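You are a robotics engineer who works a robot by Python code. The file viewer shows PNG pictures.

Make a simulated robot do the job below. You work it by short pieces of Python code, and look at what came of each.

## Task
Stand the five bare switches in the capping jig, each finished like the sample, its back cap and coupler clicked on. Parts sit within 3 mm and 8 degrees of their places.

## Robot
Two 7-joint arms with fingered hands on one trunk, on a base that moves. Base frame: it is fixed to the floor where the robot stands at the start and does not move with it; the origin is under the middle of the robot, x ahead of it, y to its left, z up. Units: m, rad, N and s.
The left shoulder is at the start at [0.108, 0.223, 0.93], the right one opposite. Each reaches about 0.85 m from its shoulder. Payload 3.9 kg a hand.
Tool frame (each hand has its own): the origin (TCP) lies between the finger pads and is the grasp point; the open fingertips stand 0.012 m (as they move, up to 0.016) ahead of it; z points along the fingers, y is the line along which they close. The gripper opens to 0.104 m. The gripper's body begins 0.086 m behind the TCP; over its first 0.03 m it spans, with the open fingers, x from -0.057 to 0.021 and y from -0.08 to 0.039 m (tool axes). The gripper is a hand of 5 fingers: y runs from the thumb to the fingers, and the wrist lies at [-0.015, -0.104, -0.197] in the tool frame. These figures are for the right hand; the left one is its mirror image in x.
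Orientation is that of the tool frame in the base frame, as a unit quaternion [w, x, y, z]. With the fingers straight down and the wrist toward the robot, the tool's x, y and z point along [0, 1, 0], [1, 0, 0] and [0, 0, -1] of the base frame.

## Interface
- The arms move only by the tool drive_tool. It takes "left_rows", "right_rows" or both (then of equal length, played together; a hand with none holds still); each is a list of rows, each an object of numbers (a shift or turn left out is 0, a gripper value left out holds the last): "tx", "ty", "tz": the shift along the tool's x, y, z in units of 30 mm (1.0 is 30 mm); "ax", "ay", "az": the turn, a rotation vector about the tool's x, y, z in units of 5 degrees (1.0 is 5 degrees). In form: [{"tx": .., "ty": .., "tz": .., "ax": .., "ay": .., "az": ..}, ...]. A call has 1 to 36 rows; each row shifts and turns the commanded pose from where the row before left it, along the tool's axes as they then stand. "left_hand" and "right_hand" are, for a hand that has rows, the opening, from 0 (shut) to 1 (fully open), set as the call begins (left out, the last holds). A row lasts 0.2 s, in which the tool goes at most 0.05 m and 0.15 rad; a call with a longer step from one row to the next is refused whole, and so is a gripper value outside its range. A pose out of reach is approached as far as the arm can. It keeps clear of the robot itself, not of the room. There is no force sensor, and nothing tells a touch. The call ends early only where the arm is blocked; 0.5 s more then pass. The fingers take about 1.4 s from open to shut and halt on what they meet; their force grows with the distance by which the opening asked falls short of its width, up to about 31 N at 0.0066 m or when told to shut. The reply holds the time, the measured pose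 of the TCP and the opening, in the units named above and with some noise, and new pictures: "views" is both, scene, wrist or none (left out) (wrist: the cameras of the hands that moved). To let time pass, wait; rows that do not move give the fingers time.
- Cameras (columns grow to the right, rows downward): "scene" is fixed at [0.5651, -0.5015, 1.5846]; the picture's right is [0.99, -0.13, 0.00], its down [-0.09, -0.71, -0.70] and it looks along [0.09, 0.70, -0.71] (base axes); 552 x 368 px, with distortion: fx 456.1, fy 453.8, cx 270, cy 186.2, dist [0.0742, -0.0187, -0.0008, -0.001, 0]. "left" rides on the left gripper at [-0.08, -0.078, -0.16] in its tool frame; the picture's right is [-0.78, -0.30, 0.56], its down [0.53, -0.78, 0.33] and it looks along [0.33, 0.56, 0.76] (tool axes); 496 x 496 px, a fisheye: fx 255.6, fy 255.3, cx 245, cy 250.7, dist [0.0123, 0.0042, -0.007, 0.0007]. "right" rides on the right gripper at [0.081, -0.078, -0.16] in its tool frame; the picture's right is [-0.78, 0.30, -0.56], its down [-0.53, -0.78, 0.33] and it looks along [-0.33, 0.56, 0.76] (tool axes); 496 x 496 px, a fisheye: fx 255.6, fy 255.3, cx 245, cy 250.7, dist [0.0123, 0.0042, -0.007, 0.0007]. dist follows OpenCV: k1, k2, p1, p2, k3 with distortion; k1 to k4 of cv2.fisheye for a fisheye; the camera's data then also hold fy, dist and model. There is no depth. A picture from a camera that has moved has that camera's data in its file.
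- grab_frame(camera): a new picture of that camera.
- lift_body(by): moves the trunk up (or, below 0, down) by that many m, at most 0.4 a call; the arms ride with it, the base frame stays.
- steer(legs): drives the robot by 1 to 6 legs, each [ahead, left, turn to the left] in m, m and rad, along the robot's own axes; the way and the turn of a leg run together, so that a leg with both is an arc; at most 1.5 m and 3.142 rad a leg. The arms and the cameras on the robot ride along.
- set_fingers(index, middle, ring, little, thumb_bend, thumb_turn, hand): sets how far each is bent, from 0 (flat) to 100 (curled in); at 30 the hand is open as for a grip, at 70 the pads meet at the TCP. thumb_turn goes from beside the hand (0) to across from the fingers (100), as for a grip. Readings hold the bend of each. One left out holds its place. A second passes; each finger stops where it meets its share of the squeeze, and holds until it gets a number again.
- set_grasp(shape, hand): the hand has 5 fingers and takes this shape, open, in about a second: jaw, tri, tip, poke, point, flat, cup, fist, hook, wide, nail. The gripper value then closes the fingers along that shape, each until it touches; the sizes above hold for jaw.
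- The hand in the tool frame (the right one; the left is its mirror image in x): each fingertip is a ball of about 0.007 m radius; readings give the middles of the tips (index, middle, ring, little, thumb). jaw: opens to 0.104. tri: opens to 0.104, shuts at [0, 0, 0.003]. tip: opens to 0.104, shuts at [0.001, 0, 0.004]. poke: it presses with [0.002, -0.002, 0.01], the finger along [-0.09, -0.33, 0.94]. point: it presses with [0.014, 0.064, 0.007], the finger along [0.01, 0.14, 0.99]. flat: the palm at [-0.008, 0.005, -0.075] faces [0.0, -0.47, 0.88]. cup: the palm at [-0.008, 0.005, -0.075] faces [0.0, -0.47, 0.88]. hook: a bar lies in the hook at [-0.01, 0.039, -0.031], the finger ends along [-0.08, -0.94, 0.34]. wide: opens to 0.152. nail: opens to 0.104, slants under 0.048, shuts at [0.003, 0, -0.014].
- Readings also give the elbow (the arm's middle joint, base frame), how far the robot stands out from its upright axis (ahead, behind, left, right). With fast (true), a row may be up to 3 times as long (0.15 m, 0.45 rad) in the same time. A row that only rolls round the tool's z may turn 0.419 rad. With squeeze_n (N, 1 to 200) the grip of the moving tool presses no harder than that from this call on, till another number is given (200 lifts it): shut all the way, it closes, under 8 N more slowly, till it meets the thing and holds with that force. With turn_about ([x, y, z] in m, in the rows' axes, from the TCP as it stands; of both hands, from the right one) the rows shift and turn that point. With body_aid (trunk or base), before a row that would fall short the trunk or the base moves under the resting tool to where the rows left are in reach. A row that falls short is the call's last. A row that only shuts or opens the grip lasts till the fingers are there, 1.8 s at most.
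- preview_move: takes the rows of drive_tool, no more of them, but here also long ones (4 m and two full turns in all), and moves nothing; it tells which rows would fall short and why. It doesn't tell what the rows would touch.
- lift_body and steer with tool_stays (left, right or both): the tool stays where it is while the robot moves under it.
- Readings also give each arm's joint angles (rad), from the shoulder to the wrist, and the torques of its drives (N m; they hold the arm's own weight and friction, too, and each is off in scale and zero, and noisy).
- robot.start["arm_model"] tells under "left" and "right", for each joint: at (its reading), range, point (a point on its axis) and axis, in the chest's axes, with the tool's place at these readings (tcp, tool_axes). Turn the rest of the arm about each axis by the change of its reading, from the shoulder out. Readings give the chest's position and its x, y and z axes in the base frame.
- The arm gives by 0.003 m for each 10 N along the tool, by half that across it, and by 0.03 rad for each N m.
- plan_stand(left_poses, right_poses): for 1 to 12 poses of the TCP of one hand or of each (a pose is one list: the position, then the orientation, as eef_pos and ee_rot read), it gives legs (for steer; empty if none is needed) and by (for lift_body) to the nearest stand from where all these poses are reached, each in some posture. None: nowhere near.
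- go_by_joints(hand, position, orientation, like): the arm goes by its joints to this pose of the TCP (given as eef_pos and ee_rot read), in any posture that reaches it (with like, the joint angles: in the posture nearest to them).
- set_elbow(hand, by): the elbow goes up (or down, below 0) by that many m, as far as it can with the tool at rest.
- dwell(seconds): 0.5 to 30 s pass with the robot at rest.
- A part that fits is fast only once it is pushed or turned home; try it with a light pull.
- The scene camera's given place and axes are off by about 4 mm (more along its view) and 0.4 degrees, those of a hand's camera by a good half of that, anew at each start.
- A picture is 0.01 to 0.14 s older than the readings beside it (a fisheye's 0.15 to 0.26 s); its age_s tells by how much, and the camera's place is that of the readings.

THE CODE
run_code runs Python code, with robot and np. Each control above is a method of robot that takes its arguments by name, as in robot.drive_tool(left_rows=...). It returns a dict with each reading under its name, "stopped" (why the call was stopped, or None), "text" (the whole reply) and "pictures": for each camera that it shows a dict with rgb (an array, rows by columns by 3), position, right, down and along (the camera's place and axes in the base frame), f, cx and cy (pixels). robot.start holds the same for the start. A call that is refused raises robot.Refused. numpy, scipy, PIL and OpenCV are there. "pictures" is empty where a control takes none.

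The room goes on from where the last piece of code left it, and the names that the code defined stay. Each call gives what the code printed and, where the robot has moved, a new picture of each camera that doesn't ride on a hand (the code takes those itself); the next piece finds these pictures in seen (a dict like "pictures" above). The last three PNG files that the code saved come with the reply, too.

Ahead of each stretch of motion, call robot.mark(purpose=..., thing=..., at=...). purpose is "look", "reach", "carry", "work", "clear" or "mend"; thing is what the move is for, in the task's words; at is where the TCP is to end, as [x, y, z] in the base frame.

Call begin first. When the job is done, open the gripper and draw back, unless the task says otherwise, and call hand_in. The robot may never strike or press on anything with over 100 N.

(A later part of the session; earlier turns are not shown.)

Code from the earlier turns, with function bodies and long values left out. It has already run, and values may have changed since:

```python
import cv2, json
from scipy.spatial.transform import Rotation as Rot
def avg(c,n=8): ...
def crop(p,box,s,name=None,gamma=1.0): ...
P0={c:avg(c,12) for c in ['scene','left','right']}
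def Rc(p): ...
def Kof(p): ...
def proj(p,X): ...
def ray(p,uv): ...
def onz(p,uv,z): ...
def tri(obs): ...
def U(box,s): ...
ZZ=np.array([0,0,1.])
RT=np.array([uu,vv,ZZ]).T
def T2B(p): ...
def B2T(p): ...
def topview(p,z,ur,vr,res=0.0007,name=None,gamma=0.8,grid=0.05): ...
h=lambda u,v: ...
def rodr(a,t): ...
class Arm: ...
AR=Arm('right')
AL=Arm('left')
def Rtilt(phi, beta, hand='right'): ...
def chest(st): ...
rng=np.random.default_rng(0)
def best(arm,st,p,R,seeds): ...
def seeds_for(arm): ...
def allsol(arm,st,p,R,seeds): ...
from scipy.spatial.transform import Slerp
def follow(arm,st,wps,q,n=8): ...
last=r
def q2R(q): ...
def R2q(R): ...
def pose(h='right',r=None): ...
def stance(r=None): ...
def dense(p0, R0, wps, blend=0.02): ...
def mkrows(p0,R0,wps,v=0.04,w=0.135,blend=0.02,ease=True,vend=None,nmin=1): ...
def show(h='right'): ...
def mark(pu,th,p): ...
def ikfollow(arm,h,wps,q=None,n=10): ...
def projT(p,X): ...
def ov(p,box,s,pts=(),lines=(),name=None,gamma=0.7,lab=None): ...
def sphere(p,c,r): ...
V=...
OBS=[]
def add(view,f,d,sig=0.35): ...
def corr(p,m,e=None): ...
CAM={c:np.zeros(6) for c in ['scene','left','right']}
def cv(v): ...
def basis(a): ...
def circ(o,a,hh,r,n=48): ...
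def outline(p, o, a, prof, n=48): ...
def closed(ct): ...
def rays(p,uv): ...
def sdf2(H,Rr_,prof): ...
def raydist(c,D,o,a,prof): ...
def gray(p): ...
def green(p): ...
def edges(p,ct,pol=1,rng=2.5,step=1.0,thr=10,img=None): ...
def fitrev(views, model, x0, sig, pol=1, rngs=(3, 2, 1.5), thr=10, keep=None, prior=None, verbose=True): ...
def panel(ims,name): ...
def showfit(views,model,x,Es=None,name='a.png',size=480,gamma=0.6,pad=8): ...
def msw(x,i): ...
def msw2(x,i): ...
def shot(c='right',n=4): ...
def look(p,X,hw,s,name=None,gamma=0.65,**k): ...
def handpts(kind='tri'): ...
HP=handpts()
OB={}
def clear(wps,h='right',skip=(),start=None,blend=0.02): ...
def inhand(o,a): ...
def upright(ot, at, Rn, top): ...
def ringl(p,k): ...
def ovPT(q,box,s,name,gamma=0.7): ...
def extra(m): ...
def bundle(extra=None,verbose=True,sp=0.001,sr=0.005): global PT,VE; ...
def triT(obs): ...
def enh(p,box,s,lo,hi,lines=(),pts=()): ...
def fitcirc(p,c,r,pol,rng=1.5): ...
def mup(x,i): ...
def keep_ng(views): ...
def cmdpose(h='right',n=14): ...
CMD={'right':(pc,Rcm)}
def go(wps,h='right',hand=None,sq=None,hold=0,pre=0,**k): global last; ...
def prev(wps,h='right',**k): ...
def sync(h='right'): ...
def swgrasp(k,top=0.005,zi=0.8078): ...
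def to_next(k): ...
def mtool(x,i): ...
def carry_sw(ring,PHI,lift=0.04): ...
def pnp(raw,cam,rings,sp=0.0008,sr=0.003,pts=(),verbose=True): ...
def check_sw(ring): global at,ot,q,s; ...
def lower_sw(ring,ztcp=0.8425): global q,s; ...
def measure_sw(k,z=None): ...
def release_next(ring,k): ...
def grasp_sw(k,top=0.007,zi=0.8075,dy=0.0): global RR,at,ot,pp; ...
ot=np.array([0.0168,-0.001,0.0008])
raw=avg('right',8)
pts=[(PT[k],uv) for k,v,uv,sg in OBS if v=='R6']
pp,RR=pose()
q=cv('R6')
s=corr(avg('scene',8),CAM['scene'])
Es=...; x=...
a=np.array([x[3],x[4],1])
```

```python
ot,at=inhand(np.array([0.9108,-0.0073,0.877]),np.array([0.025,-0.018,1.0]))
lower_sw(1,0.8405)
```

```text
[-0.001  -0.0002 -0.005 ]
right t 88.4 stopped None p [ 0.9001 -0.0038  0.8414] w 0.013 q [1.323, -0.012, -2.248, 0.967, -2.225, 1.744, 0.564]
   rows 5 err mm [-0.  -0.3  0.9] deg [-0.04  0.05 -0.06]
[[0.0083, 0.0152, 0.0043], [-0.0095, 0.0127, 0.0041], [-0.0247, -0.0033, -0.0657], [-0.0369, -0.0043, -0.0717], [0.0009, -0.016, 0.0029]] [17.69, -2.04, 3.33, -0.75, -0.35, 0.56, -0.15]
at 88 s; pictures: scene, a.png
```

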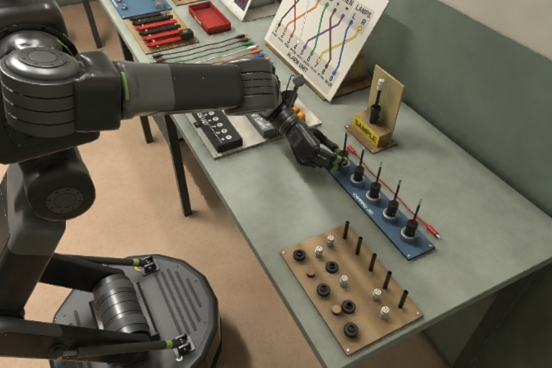

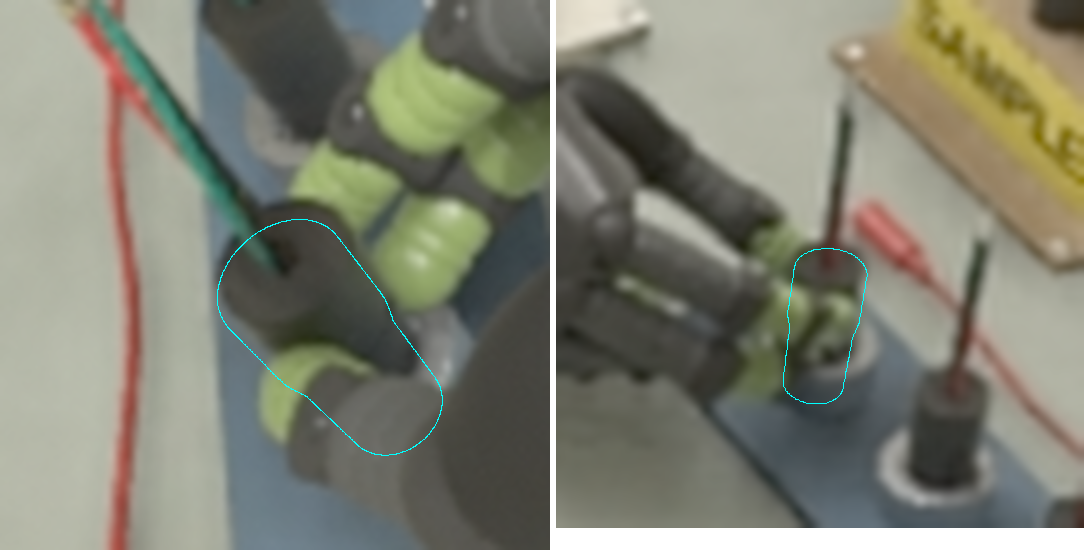

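```python
def mcap(x,i): return x[:3],ZZ,[(0,x[3]),(x[4],x[3]),(x[5],x[3]-0.003),(x[5]+0.0005,x[6]),(x[7],x[6])]
vs=[cv('R4'),cv('R2'),cv('S'),cv('R6')]
x,Es=fitrev(vs,mcap,[0.7215,-0.2485,0.8045,0.013,0.005,0.0075,0.006,0.012],[.002,.002,.001,.002,.002,.002,.001,.002],thr=15,rngs=(3,2,1.5))
ims=showfit(vs,mcap,x,None,None,size=330,pad=5,gamma=0.45)
vs=[cv('R4'),cv('R2'),cv('S'),cv('R6')]
x,Es=fitrev(vs,mcap,[0.676,-0.194,0.8095,0.013,0.005,0.0075,0.006,0.012],[.002,.002,.002,.002,.002,.002,.001,.002],thr=15,rngs=(3,2,1.5))
panel(ims,'a.png'); showfit(vs,mcap,x,None,'b.png',size=330,pad=5,gamma=0.45)
def mcyl(x,i): return x[:3],ZZ,[(0,x[3]),(x[4],x[3])]
vs=[cv('R3'),cv('R2'),cv('S'),cv('R6')]
x,Es=fitrev(vs,mcyl,[0.7888,-0.1948,0.805,0.0037,0.052],[.002,.002,.002,.001,.002],thr=15,rngs=(2,1.5)); showfit(vs,mcyl,x,None,'c.png',size=330,pad=5,gamma=0.45)
```

```text
fit [ 0.7212 -0.2474  0.8055  0.0129  0.0063  0.0057  0.0058  0.0117] sd [0.03 0.04 0.08 0.03 0.04 0.18 0.23 0.08] n [72, 67, 43, 47] med 0.09
fit [ 0.6762 -0.1937  0.8099  0.0129  0.0073  0.      0.0061  0.0121] sd [0.07 0.06 0.06 0.04 0.08 0.09 0.29 0.07] n [57, 70, 37, 52] med 0.06
fit [ 0.7886 -0.1947  0.8054  0.004   0.0519] sd [0.05 0.17 0.17 0.02 0.14] n [156, 102, 45, 74] med 0.1
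at 88 s; pictures: a.png, b.png, c.png
```

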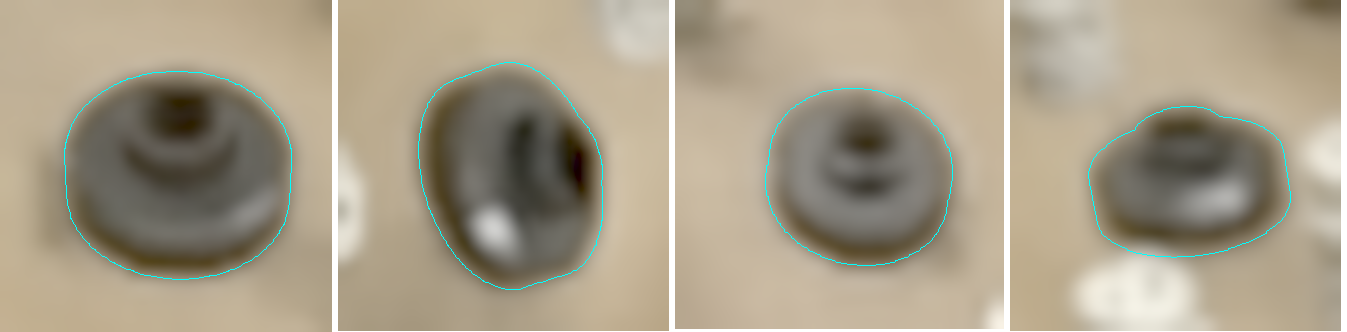

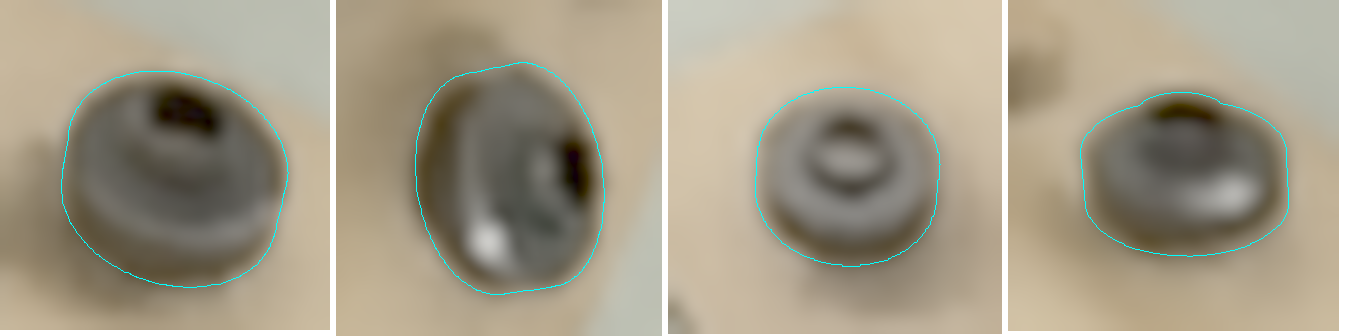

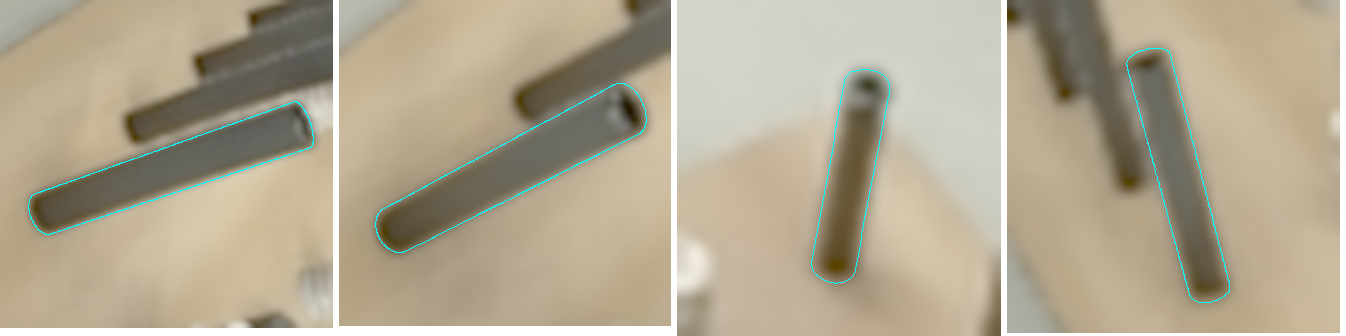

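```python
Lraw=P0['left']; Rl0=q2R(robot.start['left_ee_rot']); pl0=np.array(robot.start['left_eef_pos'])
MOUNT={}
for h_ in ('left','right'):
    R_=q2R(robot.start[h_+'_ee_rot']); p_=np.array(robot.start[h_+'_eef_pos']); MOUNT[h_]=(R_.T@(P0[h_]['position']-p_),R_.T@Rc(P0[h_]))
def vcam(h,p,R):
    q=dict(P0[h]); q['position']=T2B(p+R@MOUNT[h][0]); q['right'],q['down'],q['along']=(RT@R@MOUNT[h][1]).T; return corr(q,CAM[h])
def Rlook(az,el,roll):
    d0=-MOUNT['left'][0]/np.linalg.norm(MOUNT['left'][0]); f0=np.array([-0.9,0.35,0.25]); f0-=d0*(f0@d0); f0/=np.linalg.norm(f0)
    az,el,roll=np.radians([az,el,roll]); d=np.array([np.cos(az)*np.cos(el),np.sin(az)*np.cos(el),np.sin(el)]); r=np.cross(d,ZZ); r/=np.linalg.norm(r); up=np.cross(r,d)
    f=r*np.cos(roll)+up*np.sin(roll)
    return np.array([d,f,np.cross(d,f)]).T@np.array([d0,f0,np.cross(d0,f0)])
TG=np.array([[*PT['ring%d'%k][:2],z] for k in (1,5) for z in (0.82,0.985)]+[[1.045,0.065,0.85],[1.045,0.065,0.975]])
c,C=stance(); ql=np.array(last['left_joint angles']); print(ql,pose('left')[0])
for cam,az,el,roll in [((0.73,0.09,0.96),8,-15,0),((0.73,0.09,0.96),8,-15,25),((0.73,0.09,0.96),8,-15,-25),((0.74,0.08,0.96),5,0,-20),((0.74,0.08,0.98),8,-25,25)]:
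    R=Rlook(az,el,roll); p=np.array(cam)-R@MOUNT['left'][0]
    o={}
    for q0 in [ql]+[np.array([0.3,0.3,0,1.5,a,b,d]) for a in (-1.5,0,1.5) for b in (-1,1) for d in (-1.5,1.5)]:
        q_,e=AL.ik(C.T@(p-c),C.T@R,q0,50,0.5)
        k=int(np.sign(q_[5]))
        if e<1e-3 and (k not in o or AL.margin(q_)>o[k][0]): o[k]=(round(AL.margin(q_),2),q_.round(2),(c+C@AL.fk(q_,True)[2][3]).round(2))
    print(cam,az,el,roll,'tcp',p,'wrist',p+R@[0.015,-0.104,-0.197]); print('  ',(projT(vcam('left',p,R),TG)*2).round(0).tolist()); print('  ',o); print('  ',clear([(p+1e-4,R)],'left',start=(p,R)))
```

```text
[ 1.962  0.777 -0.86   1.346  1.237 -2.014  0.422] [0.7952 0.5196 1.3768]
(0.73, 0.09, 0.96) 8 -15 0 tcp [0.9155 0.1161 0.9098] wrist [0.7159 0.1924 0.9743]
   [[840.0, 545.0], [614.0, 232.0], [1021.0, 277.0], [877.0, 60.0], [607.0, 548.0], [480.0, 401.0]]
   {-1: (np.float64(0.6), array([ 0.77,  0.2 , -1.23,  1.44, -0.61, -0.79,  1.35]), array([0.56, 0.45, 0.99])), 1: (np.float64(0.35), array([ 0.71,  0.17, -1.13,  1.44,  2.51,  0.75, -1.87]), array([0.55, 0.45, 0.97]))}
   {'sample': 43, 'grey': 76, 'lamps': 76, 'table': 83, 'ring1': 125}
(0.73, 0.09, 0.96) 8 -15 25 tcp [0.9155 0.1161 0.9098] wrist [0.7049 0.187  0.9309]
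   [[828.0, 693.0], [751.0, 308.0], [1106.0, 521.0], [1062.0, 255.0], [615.0, 596.0], [561.0, 409.0]]
   {-1: (np.float64(0.53), array([ 0.61,  0.13, -1.1 ,  1.35, -1.06, -0.77,  1.95]), array([0.53, 0.43, 0.95])), 1: (np.float64(0.47), array([ 0.52,  0.07, -0.94,  1.35,  2.  ,  0.66, -1.28]), array([0.5 , 0.41, 0.94]))}
   {'sample': 49, 'grey': 55, 'lamps': 67, 'table': 71, 'ring1': 115}
(0.73, 0.09, 0.96) 8 -15 -25 tcp [0.9155 0.1161 0.9098] wrist [0.7289 0.1785 1.0153]
   [[789.0, 408.0], [459.0, 218.0], [848.0, 96.0], [635.0, -43.0], [579.0, 509.0], [403.0, 427.0]]
   {-1: (np.float64(0.59), array([ 0.94,  0.19, -1.34,  1.45, -0.22, -0.88,  0.83]), array([0.6 , 0.45, 1.03]))}
   {'sample': 37, 'lamps': 74, 'grey': 79, 'table': 91, 'ring1': 125}
(0.74, 0.08, 0.96) 5 0 -20 tcp [0.9332 0.0969 0.96  ] wrist [0.7285 0.1717 1.0084]
   [[915.0, 505.0], [566.0, 305.0], [950.0, 150.0], [723.0, 19.0], [691.0, 609.0], [512.0, 518.0]]
   {-1: (np.float64(0.56), array([ 0.91,  0.16, -1.32,  1.42, -0.6 , -0.79,  1.01]), array([0.59, 0.44, 1.02])), 1: (np.float64(0.32), array([ 0.91,  0.16, -1.31,  1.42,  2.54,  0.79, -2.14]), array([0.59, 0.44, 1.02]))}
   {'sample': 25, 'lamps': 116, 'grey': 120, 'table': 134, 'ring1': 149}
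(0.74, 0.08, 0.98) 8 -25 25 tcp [0.9141 0.1045 0.898 ] wrist [0.7101 0.1763 0.9533]
   [[786.0, 672.0], [737.0, 286.0], [1081.0, 519.0], [1070.0, 250.0], [582.0, 551.0], [531.0, 361.0]]
   {-1: (np.float64(0.52), array([ 0.67,  0.12, -1.13,  1.37, -0.74, -0.82,  1.8 ]), array([0.54, 0.43, 0.96])), 1: (np.float64(0.46), array([ 0.57,  0.06, -0.97,  1.37,  2.34,  0.73, -1.48]), array([0.52, 0.41, 0.94]))}
   {'sample': 41, 'lamps': 62, 'grey': 65, 'table': 73, 'ring1': 102}
at 88 s; pictures: none, as the robot has not moved
```

```python
poly=np.array([(0,600),(60,570),(120,580),(300,410),(350,403),(470,435),(500,470),(540,560),(575,720),(570,760),(500,745),(340,800),(240,850),(150,975),(0,850)],np.float32)/2
TG=np.array([[*PT['ring%d'%k][:2],z] for k in (1,3,5) for z in (0.825,0.98)])
Hl=HP.copy(); Hl[:,0]*=-1; Hl=np.vstack([Hl,[[0,0.02,0.003,0.015],[0,-0.02,0.003,0.015],[0.03,0.02,0,0.015],[0.045,0.04,-0.04,0.015]]])
Hr=np.vstack([HP,[[0,0.02,0.003,0.012],[0,-0.02,0.003,0.012]]])
RW=np.vstack([np.c_[np.array([0.9095,-0.007,z])+Hr[:,:3]@Rtilt(ph,0).T,Hr[:,3]] for z in (0.855,0.9,0.95,1.0) for ph in (135,150)])
res=[]
for i in range(6000):
    cam=rng.uniform([0.68,0.04,0.92],[0.80,0.18,1.03]); az,el,roll=rng.uniform([-35,-50,-30],[10,5,70])
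    R=Rlook(az,el,roll); p=cam-R@MOUNT['left'][0]; uv=projT(vcam('left',p,R),TG)
    m=min(uv.min(),496-uv.max(),(285-np.linalg.norm(uv-[245,251],axis=1)).min(),min(-cv2.pointPolygonTest(poly,(float(a),float(b)),True) for a,b in uv))
    if m<18: continue
    W=p+Hl[:,:3]@R.T; dr=(np.linalg.norm(W[:,None]-RW[None,:,:3],axis=2)-Hl[:,3:4]-RW[None,:,3]).min()
    ds=min((W[:,2]-Hl[:,3]).min()-0.84,(0.995-W[:,0]-Hl[:,3]).min())
    if dr>0.025 and ds>0.015: res.append((np.linalg.norm(cam-TG[-1]),cam,az,el,roll,m,dr,ds,p))
res.sort(key=lambda t:t[0])
for r_ in res[:10]: print([np.round(a,3) for a in r_])
```

```text
[np.float64(0.386), array([0.689, 0.058, 1.028]), np.float64(8.748), np.float64(-36.29), np.float64(-1.314), np.float64(26.757), np.float64(0.045), np.float64(0.047), array([0.843, 0.082, 0.913])]
[np.float64(0.387), array([0.682, 0.058, 0.984]), np.float64(5.175), np.float64(-28.31), np.float64(-19.649), np.float64(19.362), np.float64(0.032), np.float64(0.026), array([0.852, 0.073, 0.892])]
[np.float64(0.395), array([0.701, 0.078, 1.014]), np.float64(1.321), np.float64(-33.27), np.float64(-10.854), np.float64(37.285), np.float64(0.029), np.float64(0.042), array([0.863, 0.081, 0.908])]
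[np.float64(0.401), array([0.696, 0.084, 0.999]), np.float64(5.55), np.float64(-31.204), np.float64(-6.106), np.float64(24.108), np.float64(0.042), np.float64(0.031), array([0.862, 0.1  , 0.898])]
[np.float64(0.402), array([0.693, 0.083, 0.973]), np.float64(7.279), np.float64(-14.266), np.float64(-10.897), np.float64(25.457), np.float64(0.039), np.float64(0.055), array([0.879, 0.107, 0.925])]
[np.float64(0.402), array([0.692, 0.083, 0.994]), np.float64(-2.915), np.float64(-22.617), np.float64(20.684), np.float64(24.873), np.float64(0.025), np.float64(0.048), array([0.871, 0.074, 0.919])]
[np.float64(0.404), array([0.684, 0.077, 1.015]), np.float64(-3.223), np.float64(-35.353), np.float64(25.008), np.float64(40.171), np.float64(0.045), np.float64(0.035), array([0.842, 0.068, 0.903])]
[np.float64(0.404), array([0.688, 0.079, 0.935]), np.float64(5.801), np.float64(-10.64), np.float64(-8.301), np.float64(32.395), np.float64(0.035), np.float64(0.028), array([0.878, 0.099, 0.899])]
[np.float64(0.404), array([0.689, 0.083, 0.956]), np.float64(6.428), np.float64(-13.802), np.float64(-6.985), np.float64(27.468), np.float64(0.038), np.float64(0.039), array([0.876, 0.104, 0.909])]
[np.float64(0.404), array([0.684, 0.08 , 0.968]), np.float64(2.815), np.float64(-5.662), np.float64(-26.872), np.float64(37.158), np.float64(0.029), np.float64(0.08), array([0.877, 0.09 , 0.949])]
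at 88 s; pictures: none, as the robot has not moved
```

```python
c,C=stance()
def sol(p,R,q0):
    q_,e=AR.ik(C.T@(np.array(p)-c),C.T@R,np.array(q0,float),60,0.5); return (round(float(AR.margin(q_)),2) if e<1e-3 else -1,q_.round(2).tolist())
for phi in (110,135,160,180):
    for nm_,p in [('r1',(0.909,-0.007,0.857)),('r1hi',(0.909,-0.007,0.98)),('r5',(0.907,-0.257,0.857)),('r5hi',(0.907,-0.257,0.98)),('cap1',(0.676,-0.194,0.817)),('cap5',(0.675,-0.38,0.817)),('sl5',(0.787,-0.38,0.85))]:
        print(phi,nm_,sol(p,Rtilt(phi,0),[1.0,0.9,-1.2,1.4,1.5,-0.9,-0.5]),sol(p,Rtilt(phi,0),[1.0,0.9,-1.2,1.4,-1.6,0.9,2.5]))
```

```text
110 r1 (1.09, [1.01, 0.69, -1.18, 1.42, 0.89, -0.91, 0.42]) (0.02, [0.59, 0.21, -0.19, 1.42, -2.74, 1.32, 2.98])
110 r1hi (0.91, [1.27, 0.76, -1.23, 1.55, 1.07, -1.1, 0.46]) (-1, [0.77, 0.18, -0.13, 1.55, -2.75, 1.64, 3.0])
110 r5 (1.0, [0.92, 0.93, -0.94, 1.03, 1.48, -0.84, -0.45]) (0.31, [1.05, 0.97, -1.2, 1.03, -1.51, 0.75, 2.69])
110 r5hi (0.96, [1.16, 1.04, -1.0, 1.19, 1.49, -1.05, -0.31]) (0.16, [1.25, 1.07, -1.16, 1.19, -1.58, 0.99, 2.84])
110 cap1 (0.52, [0.47, 1.51, -1.15, 1.99, 0.79, -0.38, 0.58]) (0.35, [-0.2, 0.44, 0.42, 1.99, -2.32, 1.35, 2.65])
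110 cap5 (0.32, [0.57, 1.58, -1.28, 1.43, 2.54, -0.42, -1.24]) (0.98, [0.48, 1.58, -1.18, 1.43, -0.59, 0.42, 1.9])
110 sl5 (1.01, [0.53, 1.26, -0.7, 1.13, 1.85, -0.81, -0.81]) (0.73, [0.84, 1.32, -1.17, 1.13, -1.07, 0.7, 2.27])
135 r1 (1.06, [1.01, 0.66, -1.1, 1.25, 1.33, -0.9, -0.35]) (0.23, [0.96, 0.63, -1.0, 1.25, -1.87, 0.95, 2.78])
135 r1hi (0.93, [1.24, 0.73, -1.14, 1.39, 1.42, -1.08, -0.22]) (0.08, [1.21, 0.72, -1.09, 1.39, -1.75, 1.11, 2.92])
135 r5 (0.62, [1.01, 0.77, -0.8, 0.66, 1.65, -1.15, -1.18]) (0.62, [1.12, 0.83, -1.17, 0.66, -1.19, 1.06, 1.94])
135 r5hi (0.73, [1.22, 0.91, -0.95, 0.87, 1.71, -1.28, -0.95]) (0.82, [1.36, 0.96, -1.27, 0.87, -1.22, 1.18, 2.16])
135 cap1 (0.68, [0.46, 1.48, -1.06, 1.83, 1.81, -0.45, -0.76]) (0.63, [0.57, 1.48, -1.18, 1.84, -1.32, 0.44, 2.37])
135 cap5 (0.57, [0.0, 1.39, -0.42, 1.2, 2.29, -0.92, -1.51]) (1.1, [0.49, 1.47, -1.06, 1.2, -0.63, 0.85, 1.53])
135 sl5 (0.76, [0.7, 1.08, -0.6, 0.79, 1.84, -1.24, -1.38]) (0.76, [0.91, 1.16, -1.09, 0.79, -0.98, 1.12, 1.7])
160 r1 (0.87, [1.05, 0.54, -1.02, 0.97, 1.6, -1.13, -1.03]) (0.91, [1.17, 0.59, -1.3, 0.97, -1.32, 1.02, 2.1])
160 r1hi (0.75, [1.27, 0.64, -1.1, 1.13, 1.69, -1.26, -0.84]) (0.73, [1.41, 0.67, -1.38, 1.13, -1.25, 1.14, 2.27])
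160 r5 (-1, [1.28, 0.53, -0.81, 0.03, 1.59, -1.48, -1.85]) (-1, [1.28, 0.54, -1.09, 0.03, -1.27, 1.47, 1.29])
160 r5hi (-1, [1.46, 0.59, -0.84, 0.13, 1.54, -1.63, -1.69]) (-1, [1.49, 0.6, -1.24, 0.13, -1.21, 1.6, 1.45])
160 cap1 (0.85, [0.39, 1.36, -0.85, 1.66, 2.0, -0.85, -1.32]) (0.85, [0.6, 1.39, -1.11, 1.66, -1.07, 0.8, 1.78])
160 cap5 (0.63, [0.35, 1.22, -0.5, 0.94, 2.03, -1.38, -1.83]) (0.75, [0.67, 1.31, -1.09, 0.95, -0.81, 1.26, 1.23])
160 sl5 (-1, [1.18, 0.79, -0.71, 0.04, 1.57, -1.61, -2.08]) (-1, [1.19, 0.79, -1.1, 0.03, -1.19, 1.6, 1.06])
180 r1 (0.6, [1.16, 0.4, -1.04, 0.64, 1.71, -1.37, -1.5]) (0.61, [1.24, 0.43, -1.33, 0.64, -1.17, 1.29, 1.62])
180 r1hi (0.54, [1.35, 0.51, -1.15, 0.86, 1.84, -1.46, -1.28]) (0.64, [1.46, 0.54, -1.44, 0.86, -1.07, 1.37, 1.82])
180 r5 (-1, [1.19, 0.67, -0.92, 0.43, 1.68, -1.63, -1.9]) (-1, [1.31, 0.51, -1.12, 0.03, -1.34, 1.65, 1.04])
180 r5hi (-1, [1.39, 0.69, -0.93, 0.43, 1.65, -1.8, -1.79]) (-1, [1.43, 0.71, -1.13, 0.43, -1.31, 1.75, 1.35])
180 cap1 (0.84, [0.5, 1.25, -0.85, 1.54, 1.97, -1.16, -1.6]) (0.92, [0.71, 1.29, -1.14, 1.54, -1.07, 1.09, 1.51])
180 cap5 (0.41, [0.68, 1.15, -0.83, 0.75, 1.98, -1.59, -2.15]) (0.5, [0.9, 1.19, -1.28, 0.75, -0.91, 1.5, 0.94])
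180 sl5 (-1, [0.98, 0.91, -0.63, 0.5, 1.55, -1.74, -2.1]) (-1, [1.07, 0.91, -0.83, 0.43, -1.45, 1.75, 1.02])
at 88 s; pictures: none, as the robot has not moved
```

```python
for i in range(5): OB['w%d'%(i+1)]=(*PT['ring%d'%(i+1)][:2],0.004,0.928); OB['sw%d'%(i+1)]=(*PT['ring%d'%(i+1)][:2],0.013,0.858)
pp,RR=CMD['right']; b=pp-RR[:,2]*0.045+[0,0,0.012]
pS=np.array([0.80,-0.01,0.97]); RS=Rtilt(-10,40)
W=[(b,RR),(pS,RS)]; print(clear(W)); prev(W); qa=ikfollow(AR,'right',W,n=4)
pE=np.array([0.68,-0.19,0.93]); RE=Rtilt(150,0); m,qb=sol(pE,RE,[0.5,1.4,-1.0,1.8,1.8,-0.7,-0.9]); qb=np.array(qb); print(m,qb)
for t in np.linspace(0,1,11):
    p,R=AR.fk(qa*(1-t)+qb*t); p=c+C@p; R=C@R; print(p.round(3),R[:,2].round(2),clear([(p+1e-4,R)],start=(p,R)))
```

```text
{'table': 9, 'sw1': 9, 'ring1': 16, 'w1': 18, 'sw2': 26}
6 ['every row is in reach']
[0.22, 0.19, 0.17, 0.15] [ 1.43  0.   -2.25  1.2  -2.13  1.85  0.68]
[0.18, 0.22, 0.26, 0.28] [ 1.88  0.3  -2.28  1.93 -1.95  1.7   0.49]
0.61 [ 0.58  1.58 -0.86  1.9   2.03 -0.84 -0.98]
[ 0.8  -0.01  0.97] [ 0.63 -0.11 -0.77] {'w1': 109, 'w2': 119, 'w3': 142, 'sw1': 145, 'table': 156}
[0.698 0.04  0.892] [ 0.19  0.19 -0.96] {'table': 85, 'grey': 142, 'w1': 182, 'sample': 195, 'sw1': 195}
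[0.624 0.123 0.896] [-0.07  0.6  -0.8 ] {'table': 78, 'grey': 148, 'w1': 166, 'w2': 187, 'sw1': 201}
[0.619 0.194 0.956] [ 0.02  0.89 -0.45] {'table': 131, 'grey': 170, 'w1': 177, 'w2': 197, 'sw1': 202}
[0.683 0.211 1.022] [ 0.35  0.92 -0.18] {'table': 162, 'w1': 185, 'grey': 190, 'w2': 201, 'sw1': 207}
[0.775 0.163 1.052] [ 0.7   0.7  -0.12] {'table': 162, 'w1': 187, 'w2': 188, 'sample': 190, 'w3': 200}
[0.846 0.067 1.035] [ 0.89  0.36 -0.27] {'w1': 114, 'sample': 123, 'w2': 145, 'table': 162, 'sw1': 172}
[ 0.863 -0.041  0.987] [ 0.84  0.05 -0.54] {'w2': 66, 'w1': 77, 'w3': 86, 'sample': 118, 'sw2': 122}
[ 0.827 -0.129  0.939] [ 0.6  -0.12 -0.79] {'w2': 68, 'w3': 69, 'sl1': 82, 'w4': 92, 'w1': 106}
[ 0.758 -0.178  0.917] [ 0.29 -0.12 -0.95] {'sl1': 68, 'sl2': 76, 'co1': 83, 'co2': 84, 'sl3': 102}
[ 0.682 -0.189  0.933] [ 0.01  0.   -1.  ] {'co2': 107, 'sl1': 110, 'co1': 114, 'sl2': 118, 'co3': 127}
at 88 s; pictures: scene
```

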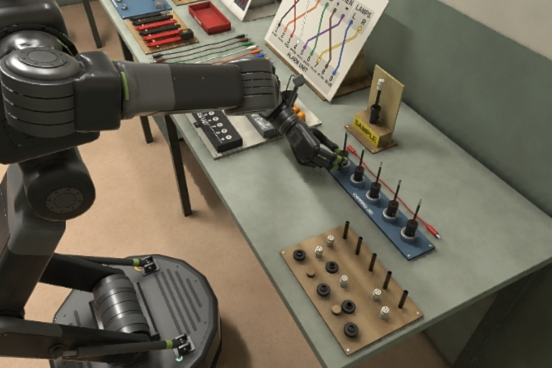

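```python
pS=np.array([0.83,0.02,0.93]); RS=Rtilt(-20,50)
W=[(b,RR),(pS,RS)]; qa=ikfollow(AR,'right',W,n=4)
m,qb=sol(pE,RE,[0.6,1.4,-1.1,1.8,-1.2,0.7,2.0]); qb=np.array(qb); print(m,qb)
for t in np.linspace(0,1,11):
    p,R=AR.fk(qa*(1-t)+qb*t); p=c+C@p; R=C@R; print(p.round(3),R[:,2].round(2),clear([(p+1e-4,R)],start=(p,R)))
for phi,p in [(150,(0.909,-0.007,0.98)),(145,(0.909,-0.07,0.98)),(140,(0.909,-0.132,0.98)),(135,(0.909,-0.194,0.98)),(135,(0.787,-0.195,0.92)),(135,(0.75,-0.195,0.83))]: print(phi,p,sol(p,Rtilt(phi,0),[1.0,0.9,-1.2,1.4,-1.6,0.9,2.5]))
```

```text
[0.22, 0.19, 0.17, 0.15] [ 1.43  0.   -2.25  1.2  -2.13  1.85  0.68]
[0.16, 0.18, 0.2, 0.22] [ 1.69  0.1  -2.29  1.62 -1.95  1.79  0.67]
0.61 [ 0.67  1.58 -0.96  1.9  -1.12  0.84  2.17]
[0.83 0.02 0.93] [ 0.72 -0.26 -0.64] {'w1': 80, 'w2': 98, 'sw1': 102, 'table': 106, 'sw2': 121}
[0.792 0.01  0.88 ] [ 0.62 -0.22 -0.75] {'table': 64, 'sw1': 96, 'w1': 99, 'ring1': 107, 'sw2': 128}
[0.756 0.003 0.845] [ 0.52 -0.19 -0.83] {'table': 29, 'ring1': 114, 'sw1': 114, 'w1': 123, 'grey': 133}
[ 0.724 -0.003  0.823] [ 0.43 -0.17 -0.89] {'table': 9, 'ring1': 132, 'sw1': 138, 'grey': 145, 'w1': 147}
[ 0.701 -0.012  0.814] [ 0.33 -0.16 -0.93] {'table': 2, 'w1': 142, 'ring1': 153, 'grey': 156, 'w2': 158}
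[ 0.685 -0.027  0.814] [ 0.24 -0.14 -0.96] {'table': 6, 'co1': 139, 'w2': 145, 'w1': 145, 'co2': 147}
[ 0.677 -0.05   0.822] [ 0.16 -0.12 -0.98] {'table': 17, 'co1': 115, 'co2': 117, 'sl1': 137, 'w2': 154}
[ 0.673 -0.08   0.837] [ 0.08 -0.1  -0.99] {'table': 35, 'co2': 87, 'co1': 92, 'sl1': 119, 'sl2': 150}
[ 0.673 -0.116  0.86 ] [ 0.03 -0.06 -1.  ] {'table': 60, 'co2': 66, 'co1': 80, 'sl1': 107, 'sl2': 133}
[ 0.675 -0.154  0.891] [-0.   -0.03 -1.  ] {'co2': 72, 'sl1': 87, 'co1': 89, 'table': 89, 'sl2': 113}
[ 0.679 -0.19   0.929] [-0. -0. -1.] {'co2': 105, 'sl1': 108, 'co1': 110, 'sl2': 115, 'co3': 125}
150 (0.909, -0.007, 0.98) (0.48, [1.39, 0.72, -1.36, 1.25, -1.38, 1.05, 2.53])
145 (0.909, -0.07, 0.98) (0.51, [1.37, 0.82, -1.34, 1.23, -1.36, 1.06, 2.49])
140 (0.909, -0.132, 0.98) (0.56, [1.36, 0.9, -1.32, 1.18, -1.33, 1.07, 2.44])
135 (0.909, -0.194, 0.98) (0.63, [1.35, 0.96, -1.29, 1.09, -1.3, 1.09, 2.37])
135 (0.787, -0.195, 0.92) (0.5, [1.01, 1.31, -1.18, 1.62, -1.35, 0.86, 2.5])
135 (0.75, -0.195, 0.83) (0.62, [0.78, 1.31, -1.2, 1.63, -1.33, 0.62, 2.39])
at 88 s; pictures: none, as the robot has not moved
```

```python
W=[(b,RR),(np.array([0.80,0.0,0.91]),Rtilt(-45,45)),(np.array([0.72,-0.04,0.90]),Rtilt(-100,25)),(np.array([0.68,-0.11,0.90]),Rtilt(-155,10)),(np.array([0.676,-0.194,0.89]),Rtilt(-210,0)),(np.array([0.676,-0.194,0.86]),Rtilt(-210,0))]
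print(clear(W)); prev(W); ikfollow(AR,'right',W,n=6)
prev(W+[(np.array([0.676,-0.194,0.817]),Rtilt(150,0)),(np.array([0.676,-0.194,0.9]),Rtilt(150,0)),(np.array([0.909,-0.007,0.98]),Rtilt(145,0)),(np.array([0.909,-0.007,0.857]),Rtilt(145,0))],v=0.2,w=0.3)
```

```text
{'table': 9, 'sw1': 9, 'ring1': 16, 'w1': 18, 'sw2': 26}
28 ['every row is in reach']
[0.24, 0.21, 0.19, 0.18, 0.17, 0.16] [ 1.43  0.   -2.26  1.2  -2.12  1.85  0.68]
[0.15, 0.14, 0.14, 0.15, 0.15, 0.16] [ 1.63  0.06 -2.26  1.37 -1.62  1.85  0.77]
[0.16, 0.17, 0.18, 0.2, 0.22, 0.25] [ 1.6   0.41 -2.09  1.3  -1.05  1.76  1.12]
[0.3, 0.35, 0.41, 0.47, 0.54, 0.62] [ 1.44  1.08 -1.77  1.59 -0.98  1.38  1.57]
[0.7, 0.8, 0.79, 0.75, 0.7, 0.66] [ 1.13  1.55 -1.53  1.86 -1.1   0.75  2.08]
[0.66, 0.67, 0.68, 0.69, 0.69, 0.7] [ 0.93  1.51 -1.41  1.81 -1.09  0.69  2.02]
16 ['every row is in reach']
at 88 s; pictures: scene
```

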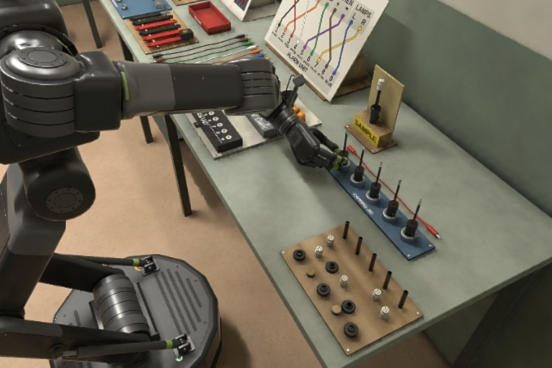

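```python
sync('left')
RL=Rlook(3,-27,5); pL=np.array([0.69,0.075,0.985])-RL@MOUNT['left'][0]; print(pL,(projT(vcam('left',pL,RL),TG)).round(0).tolist())
WL=[(np.array([0.83,0.25,1.02]),Slerp([0,1],Rot.from_matrix([CMD['left'][1],RL]))(0.8).as_matrix()),(pL,RL)]
print(clear(WL,'left')); okL=prev(WL,'left'); ikfollow(AL,'left',WL,n=6); print(clear(W[1:],start=W[0]))
def go2(WR,WL,delayL=0,kr={},kl={},**a):
    global last
    rr=mkrows(*CMD['right'],WR,**kr); rl=[{'tx':0.0}]*delayL+mkrows(*CMD['left'],WL,**kl); n=max(len(rr),len(rl))
    rr+=[{'tx':0.0}]*(n-len(rr)); rl+=[{'tx':0.0}]*(n-len(rl)); print('rows',n)
    last=robot.drive_tool(right_rows=rr,left_rows=rl,**a)
    for h,W_ in (('right',WR),('left',WL)):
        CMD[h]=(np.array(W_[-1][0],float),W_[-1][1]); show(h); p,R=pose(h); print('   err mm',((p-CMD[h][0])*1000).round(1),'deg',np.degrees(Rot.from_matrix(R@CMD[h][1].T).as_rotvec()).round(2))
if okL:
    mark('clear','bare switch',b); go([],hand=0.40,hold=2)
    nl=len(mkrows(*CMD['left'],WL,vend=0.015)); nr=len(mkrows(*CMD['right'],W,blend=0.015)); print(nl,nr)
    mark('reach','back cap',(0.676,-0.194,0.817))
    go2(W,WL,max(nr-nl,12),dict(blend=0.015),dict(vend=0.015),left_hand=0.1)
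    rawL=avg('left',8); rawR=avg('right',8); crop(rawL,(0,0,496,496),2,'a.png',0.8); crop(rawR,(0,0,496,496),2,'b.png',0.8)
```

```text
[0.8626 0.084  0.8969] [[344.0, 273.0], [269.0, 145.0], [414.0, 211.0], [359.0, 93.0], [457.0, 166.0], [415.0, 66.0]]
{'w1': 69, 'grey': 73, 'table': 75, 'sample': 80, 'sw1': 90}
18 ['left hand would fall short: row 14, 15, 16, 17, 18 (row 14: the arm would meet the other arm; short by 0.013 m and 0.017 rad; the last pose is in reach with the trunk moved by -0.1 m; with body_aid the robot looks for a place from which the rows are in reach)']
[0.24, 0.46, 0.47, 0.36, 0.33, 0.39] [ 1.2   0.75 -1.4   2.13  0.22 -1.08  1.35]
[0.45, 0.52, 0.61, 0.71, 0.72, 0.63] [ 0.85  0.23 -1.38  1.57 -0.35 -0.9   1.43]
{'table': 43, 'co2': 43, 'sw1': 44, 'w1': 48, 'co1': 53}
at 88 s; pictures: scene
```

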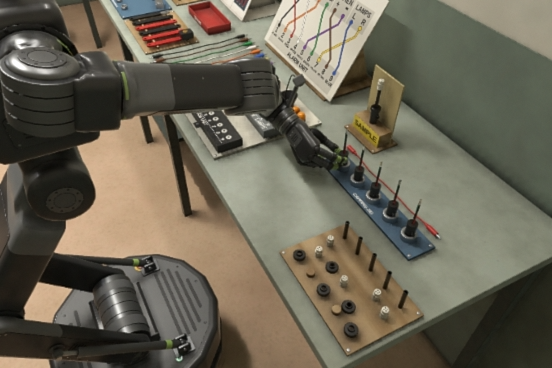

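```python
rr=mkrows(*CMD['right'],W,blend=0.015); rl=mkrows(*CMD['left'],WL,vend=0.015); dl=max(len(rr)-len(rl),12)
rl=[{'tx':0.0}]*dl+rl; n=max(len(rr),len(rl)); rr+=[{'tx':0.0}]*(n-len(rr)); rl+=[{'tx':0.0}]*(n-len(rl))
r=robot.preview_move(right_rows=rr,left_rows=rl); print(n,r['text'][:300])
if 'every row is in reach' in r['text']:
    mark('clear','bare switch',b); go([],hand=0.40,hold=2)
    mark('reach','back cap',(0.676,-0.194,0.817))
    go2(W,WL,dl,dict(blend=0.015),dict(vend=0.015),left_hand=0.1)
    rawL=avg('left',8); rawR=avg('right',8); crop(rawL,(0,0,496,496),2,'a.png',0.8); crop(rawR,(0,0,496,496),2,'b.png',0.8)
```

```text
31 every row is in reach
left fingertips at the last pose, as now bent (base frame): [[0.829, 0.368, 0.93], [0.831, 0.385, 0.928], [0.83, 0.402, 0.931], [0.817, 0.419, 0.943], [0.735, 0.37, 0.861]]
right fingertips at the last pose, as now bent (base frame): [[0.696, 0.065, 0.856], [0.713, 0.06, 0.856]
right t 90.3 stopped None p [ 0.9007 -0.0026  0.84  ] w 0.04 q [1.323, -0.01, -2.246, 0.967, -2.224, 1.744, 0.564]
   rows 2 err mm [ 0.6  0.8 -0.5] deg [ 0.06  0.01 -0.01]
rows 31
right t 97.6 stopped None p [ 0.6759 -0.1941  0.8604] w 0.04 q [1.464, 1.504, -1.976, 1.82, -1.047, 0.648, 2.005]
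   err mm [-0.1 -0.1  0.4] deg [ 0.1  -0.05 -0.08]
left t 97.6 stopped None p [0.8617 0.0831 0.8964] w 0.0113 q [0.841, 0.229, -1.367, 1.58, -0.347, -0.895, 1.422]
   err mm [-0.9 -1.  -0.5] deg [-0.2   0.4  -0.02]
at 98 s; pictures: scene, a.png, b.png
```

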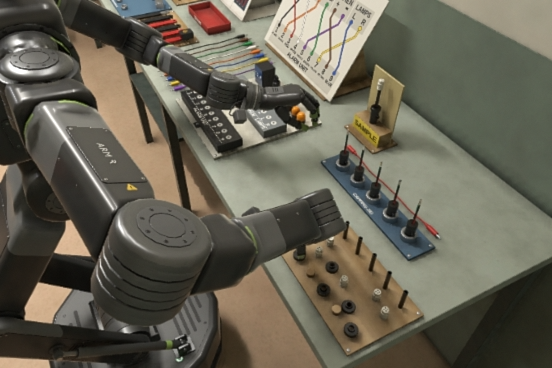

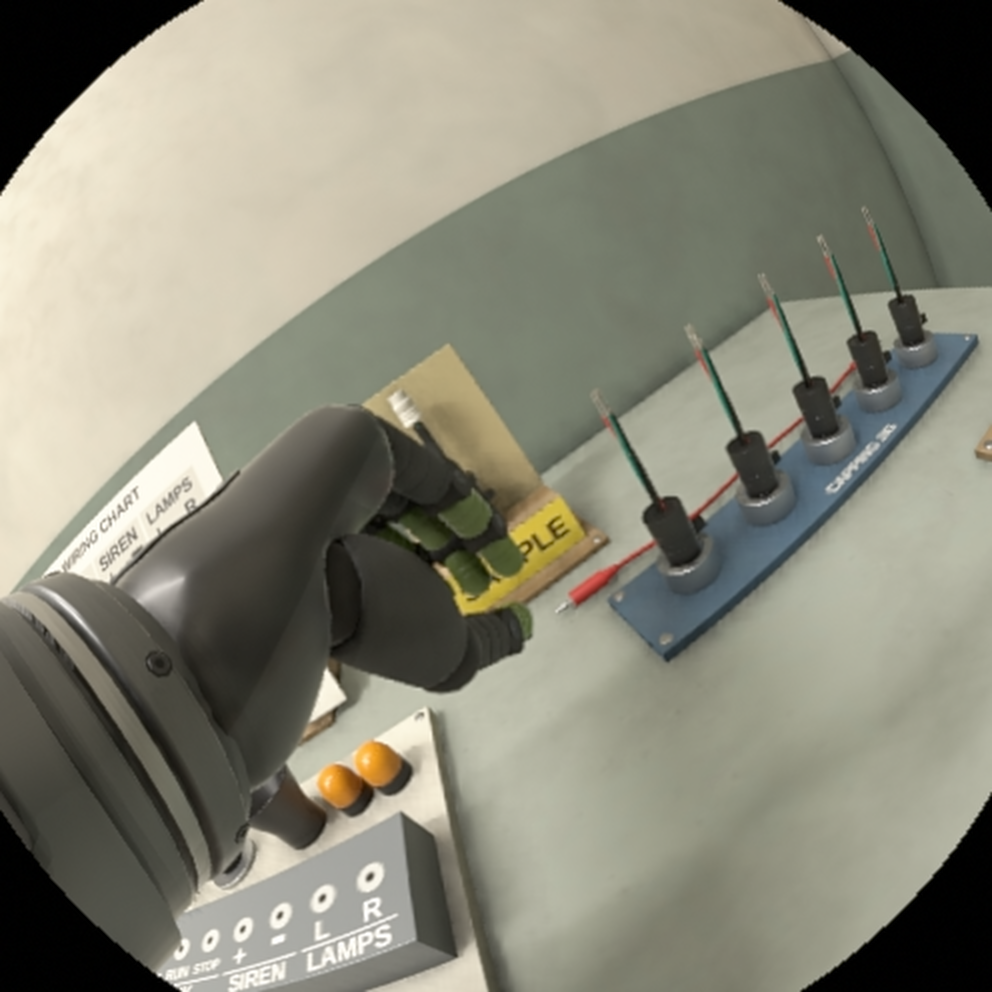

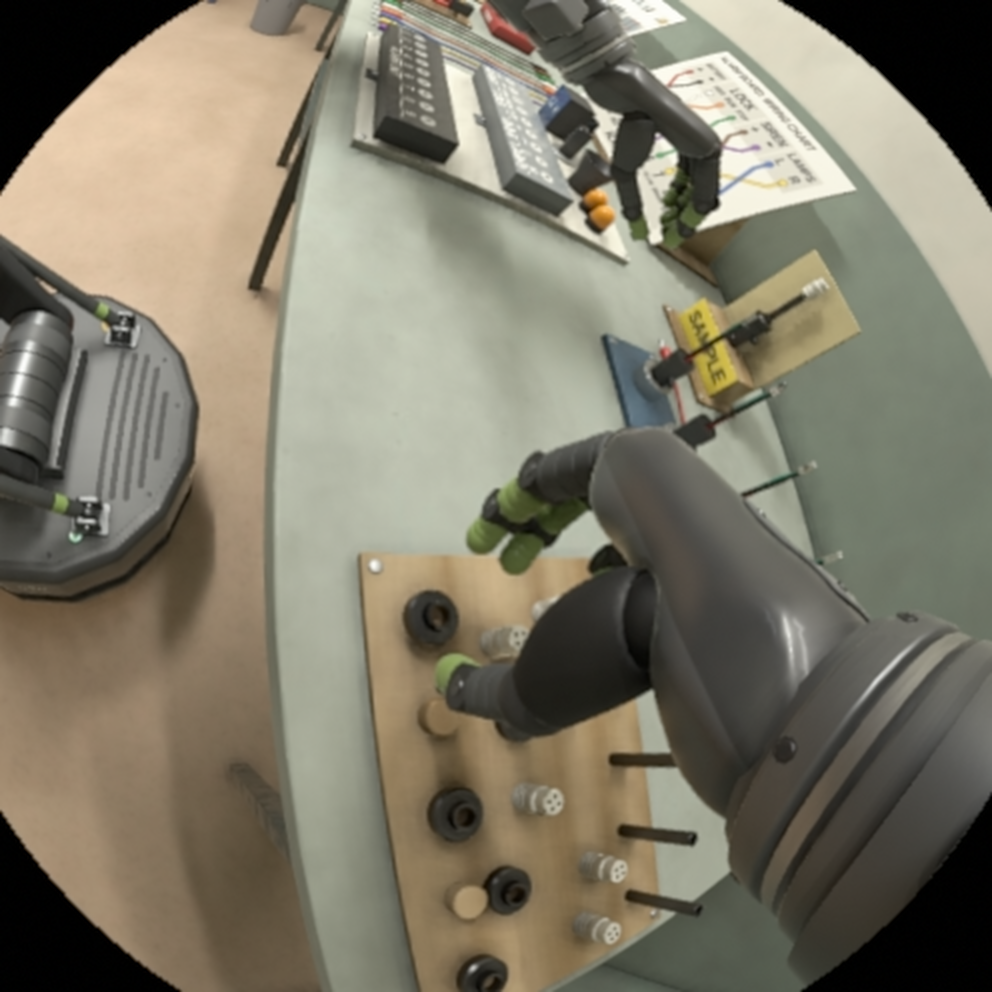

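```python
rawL=avg('left',16); rawR=avg('right',16); V['L2']=('left',rawL); V['R7']=('right',rawR)
ql_=corr(rawL,CAM['left']); qr_=corr(rawR,CAM['right'])
ovPT(ql_,(280,90,496,340),4.5,'a.png'); ovPT(qr_,(170,265,370,496),5,'b.png'); ovPT(qr_,(290,115,440,295),6,'c.png')
```

```text
at 98 s; pictures: a.png, b.png, c.png
```

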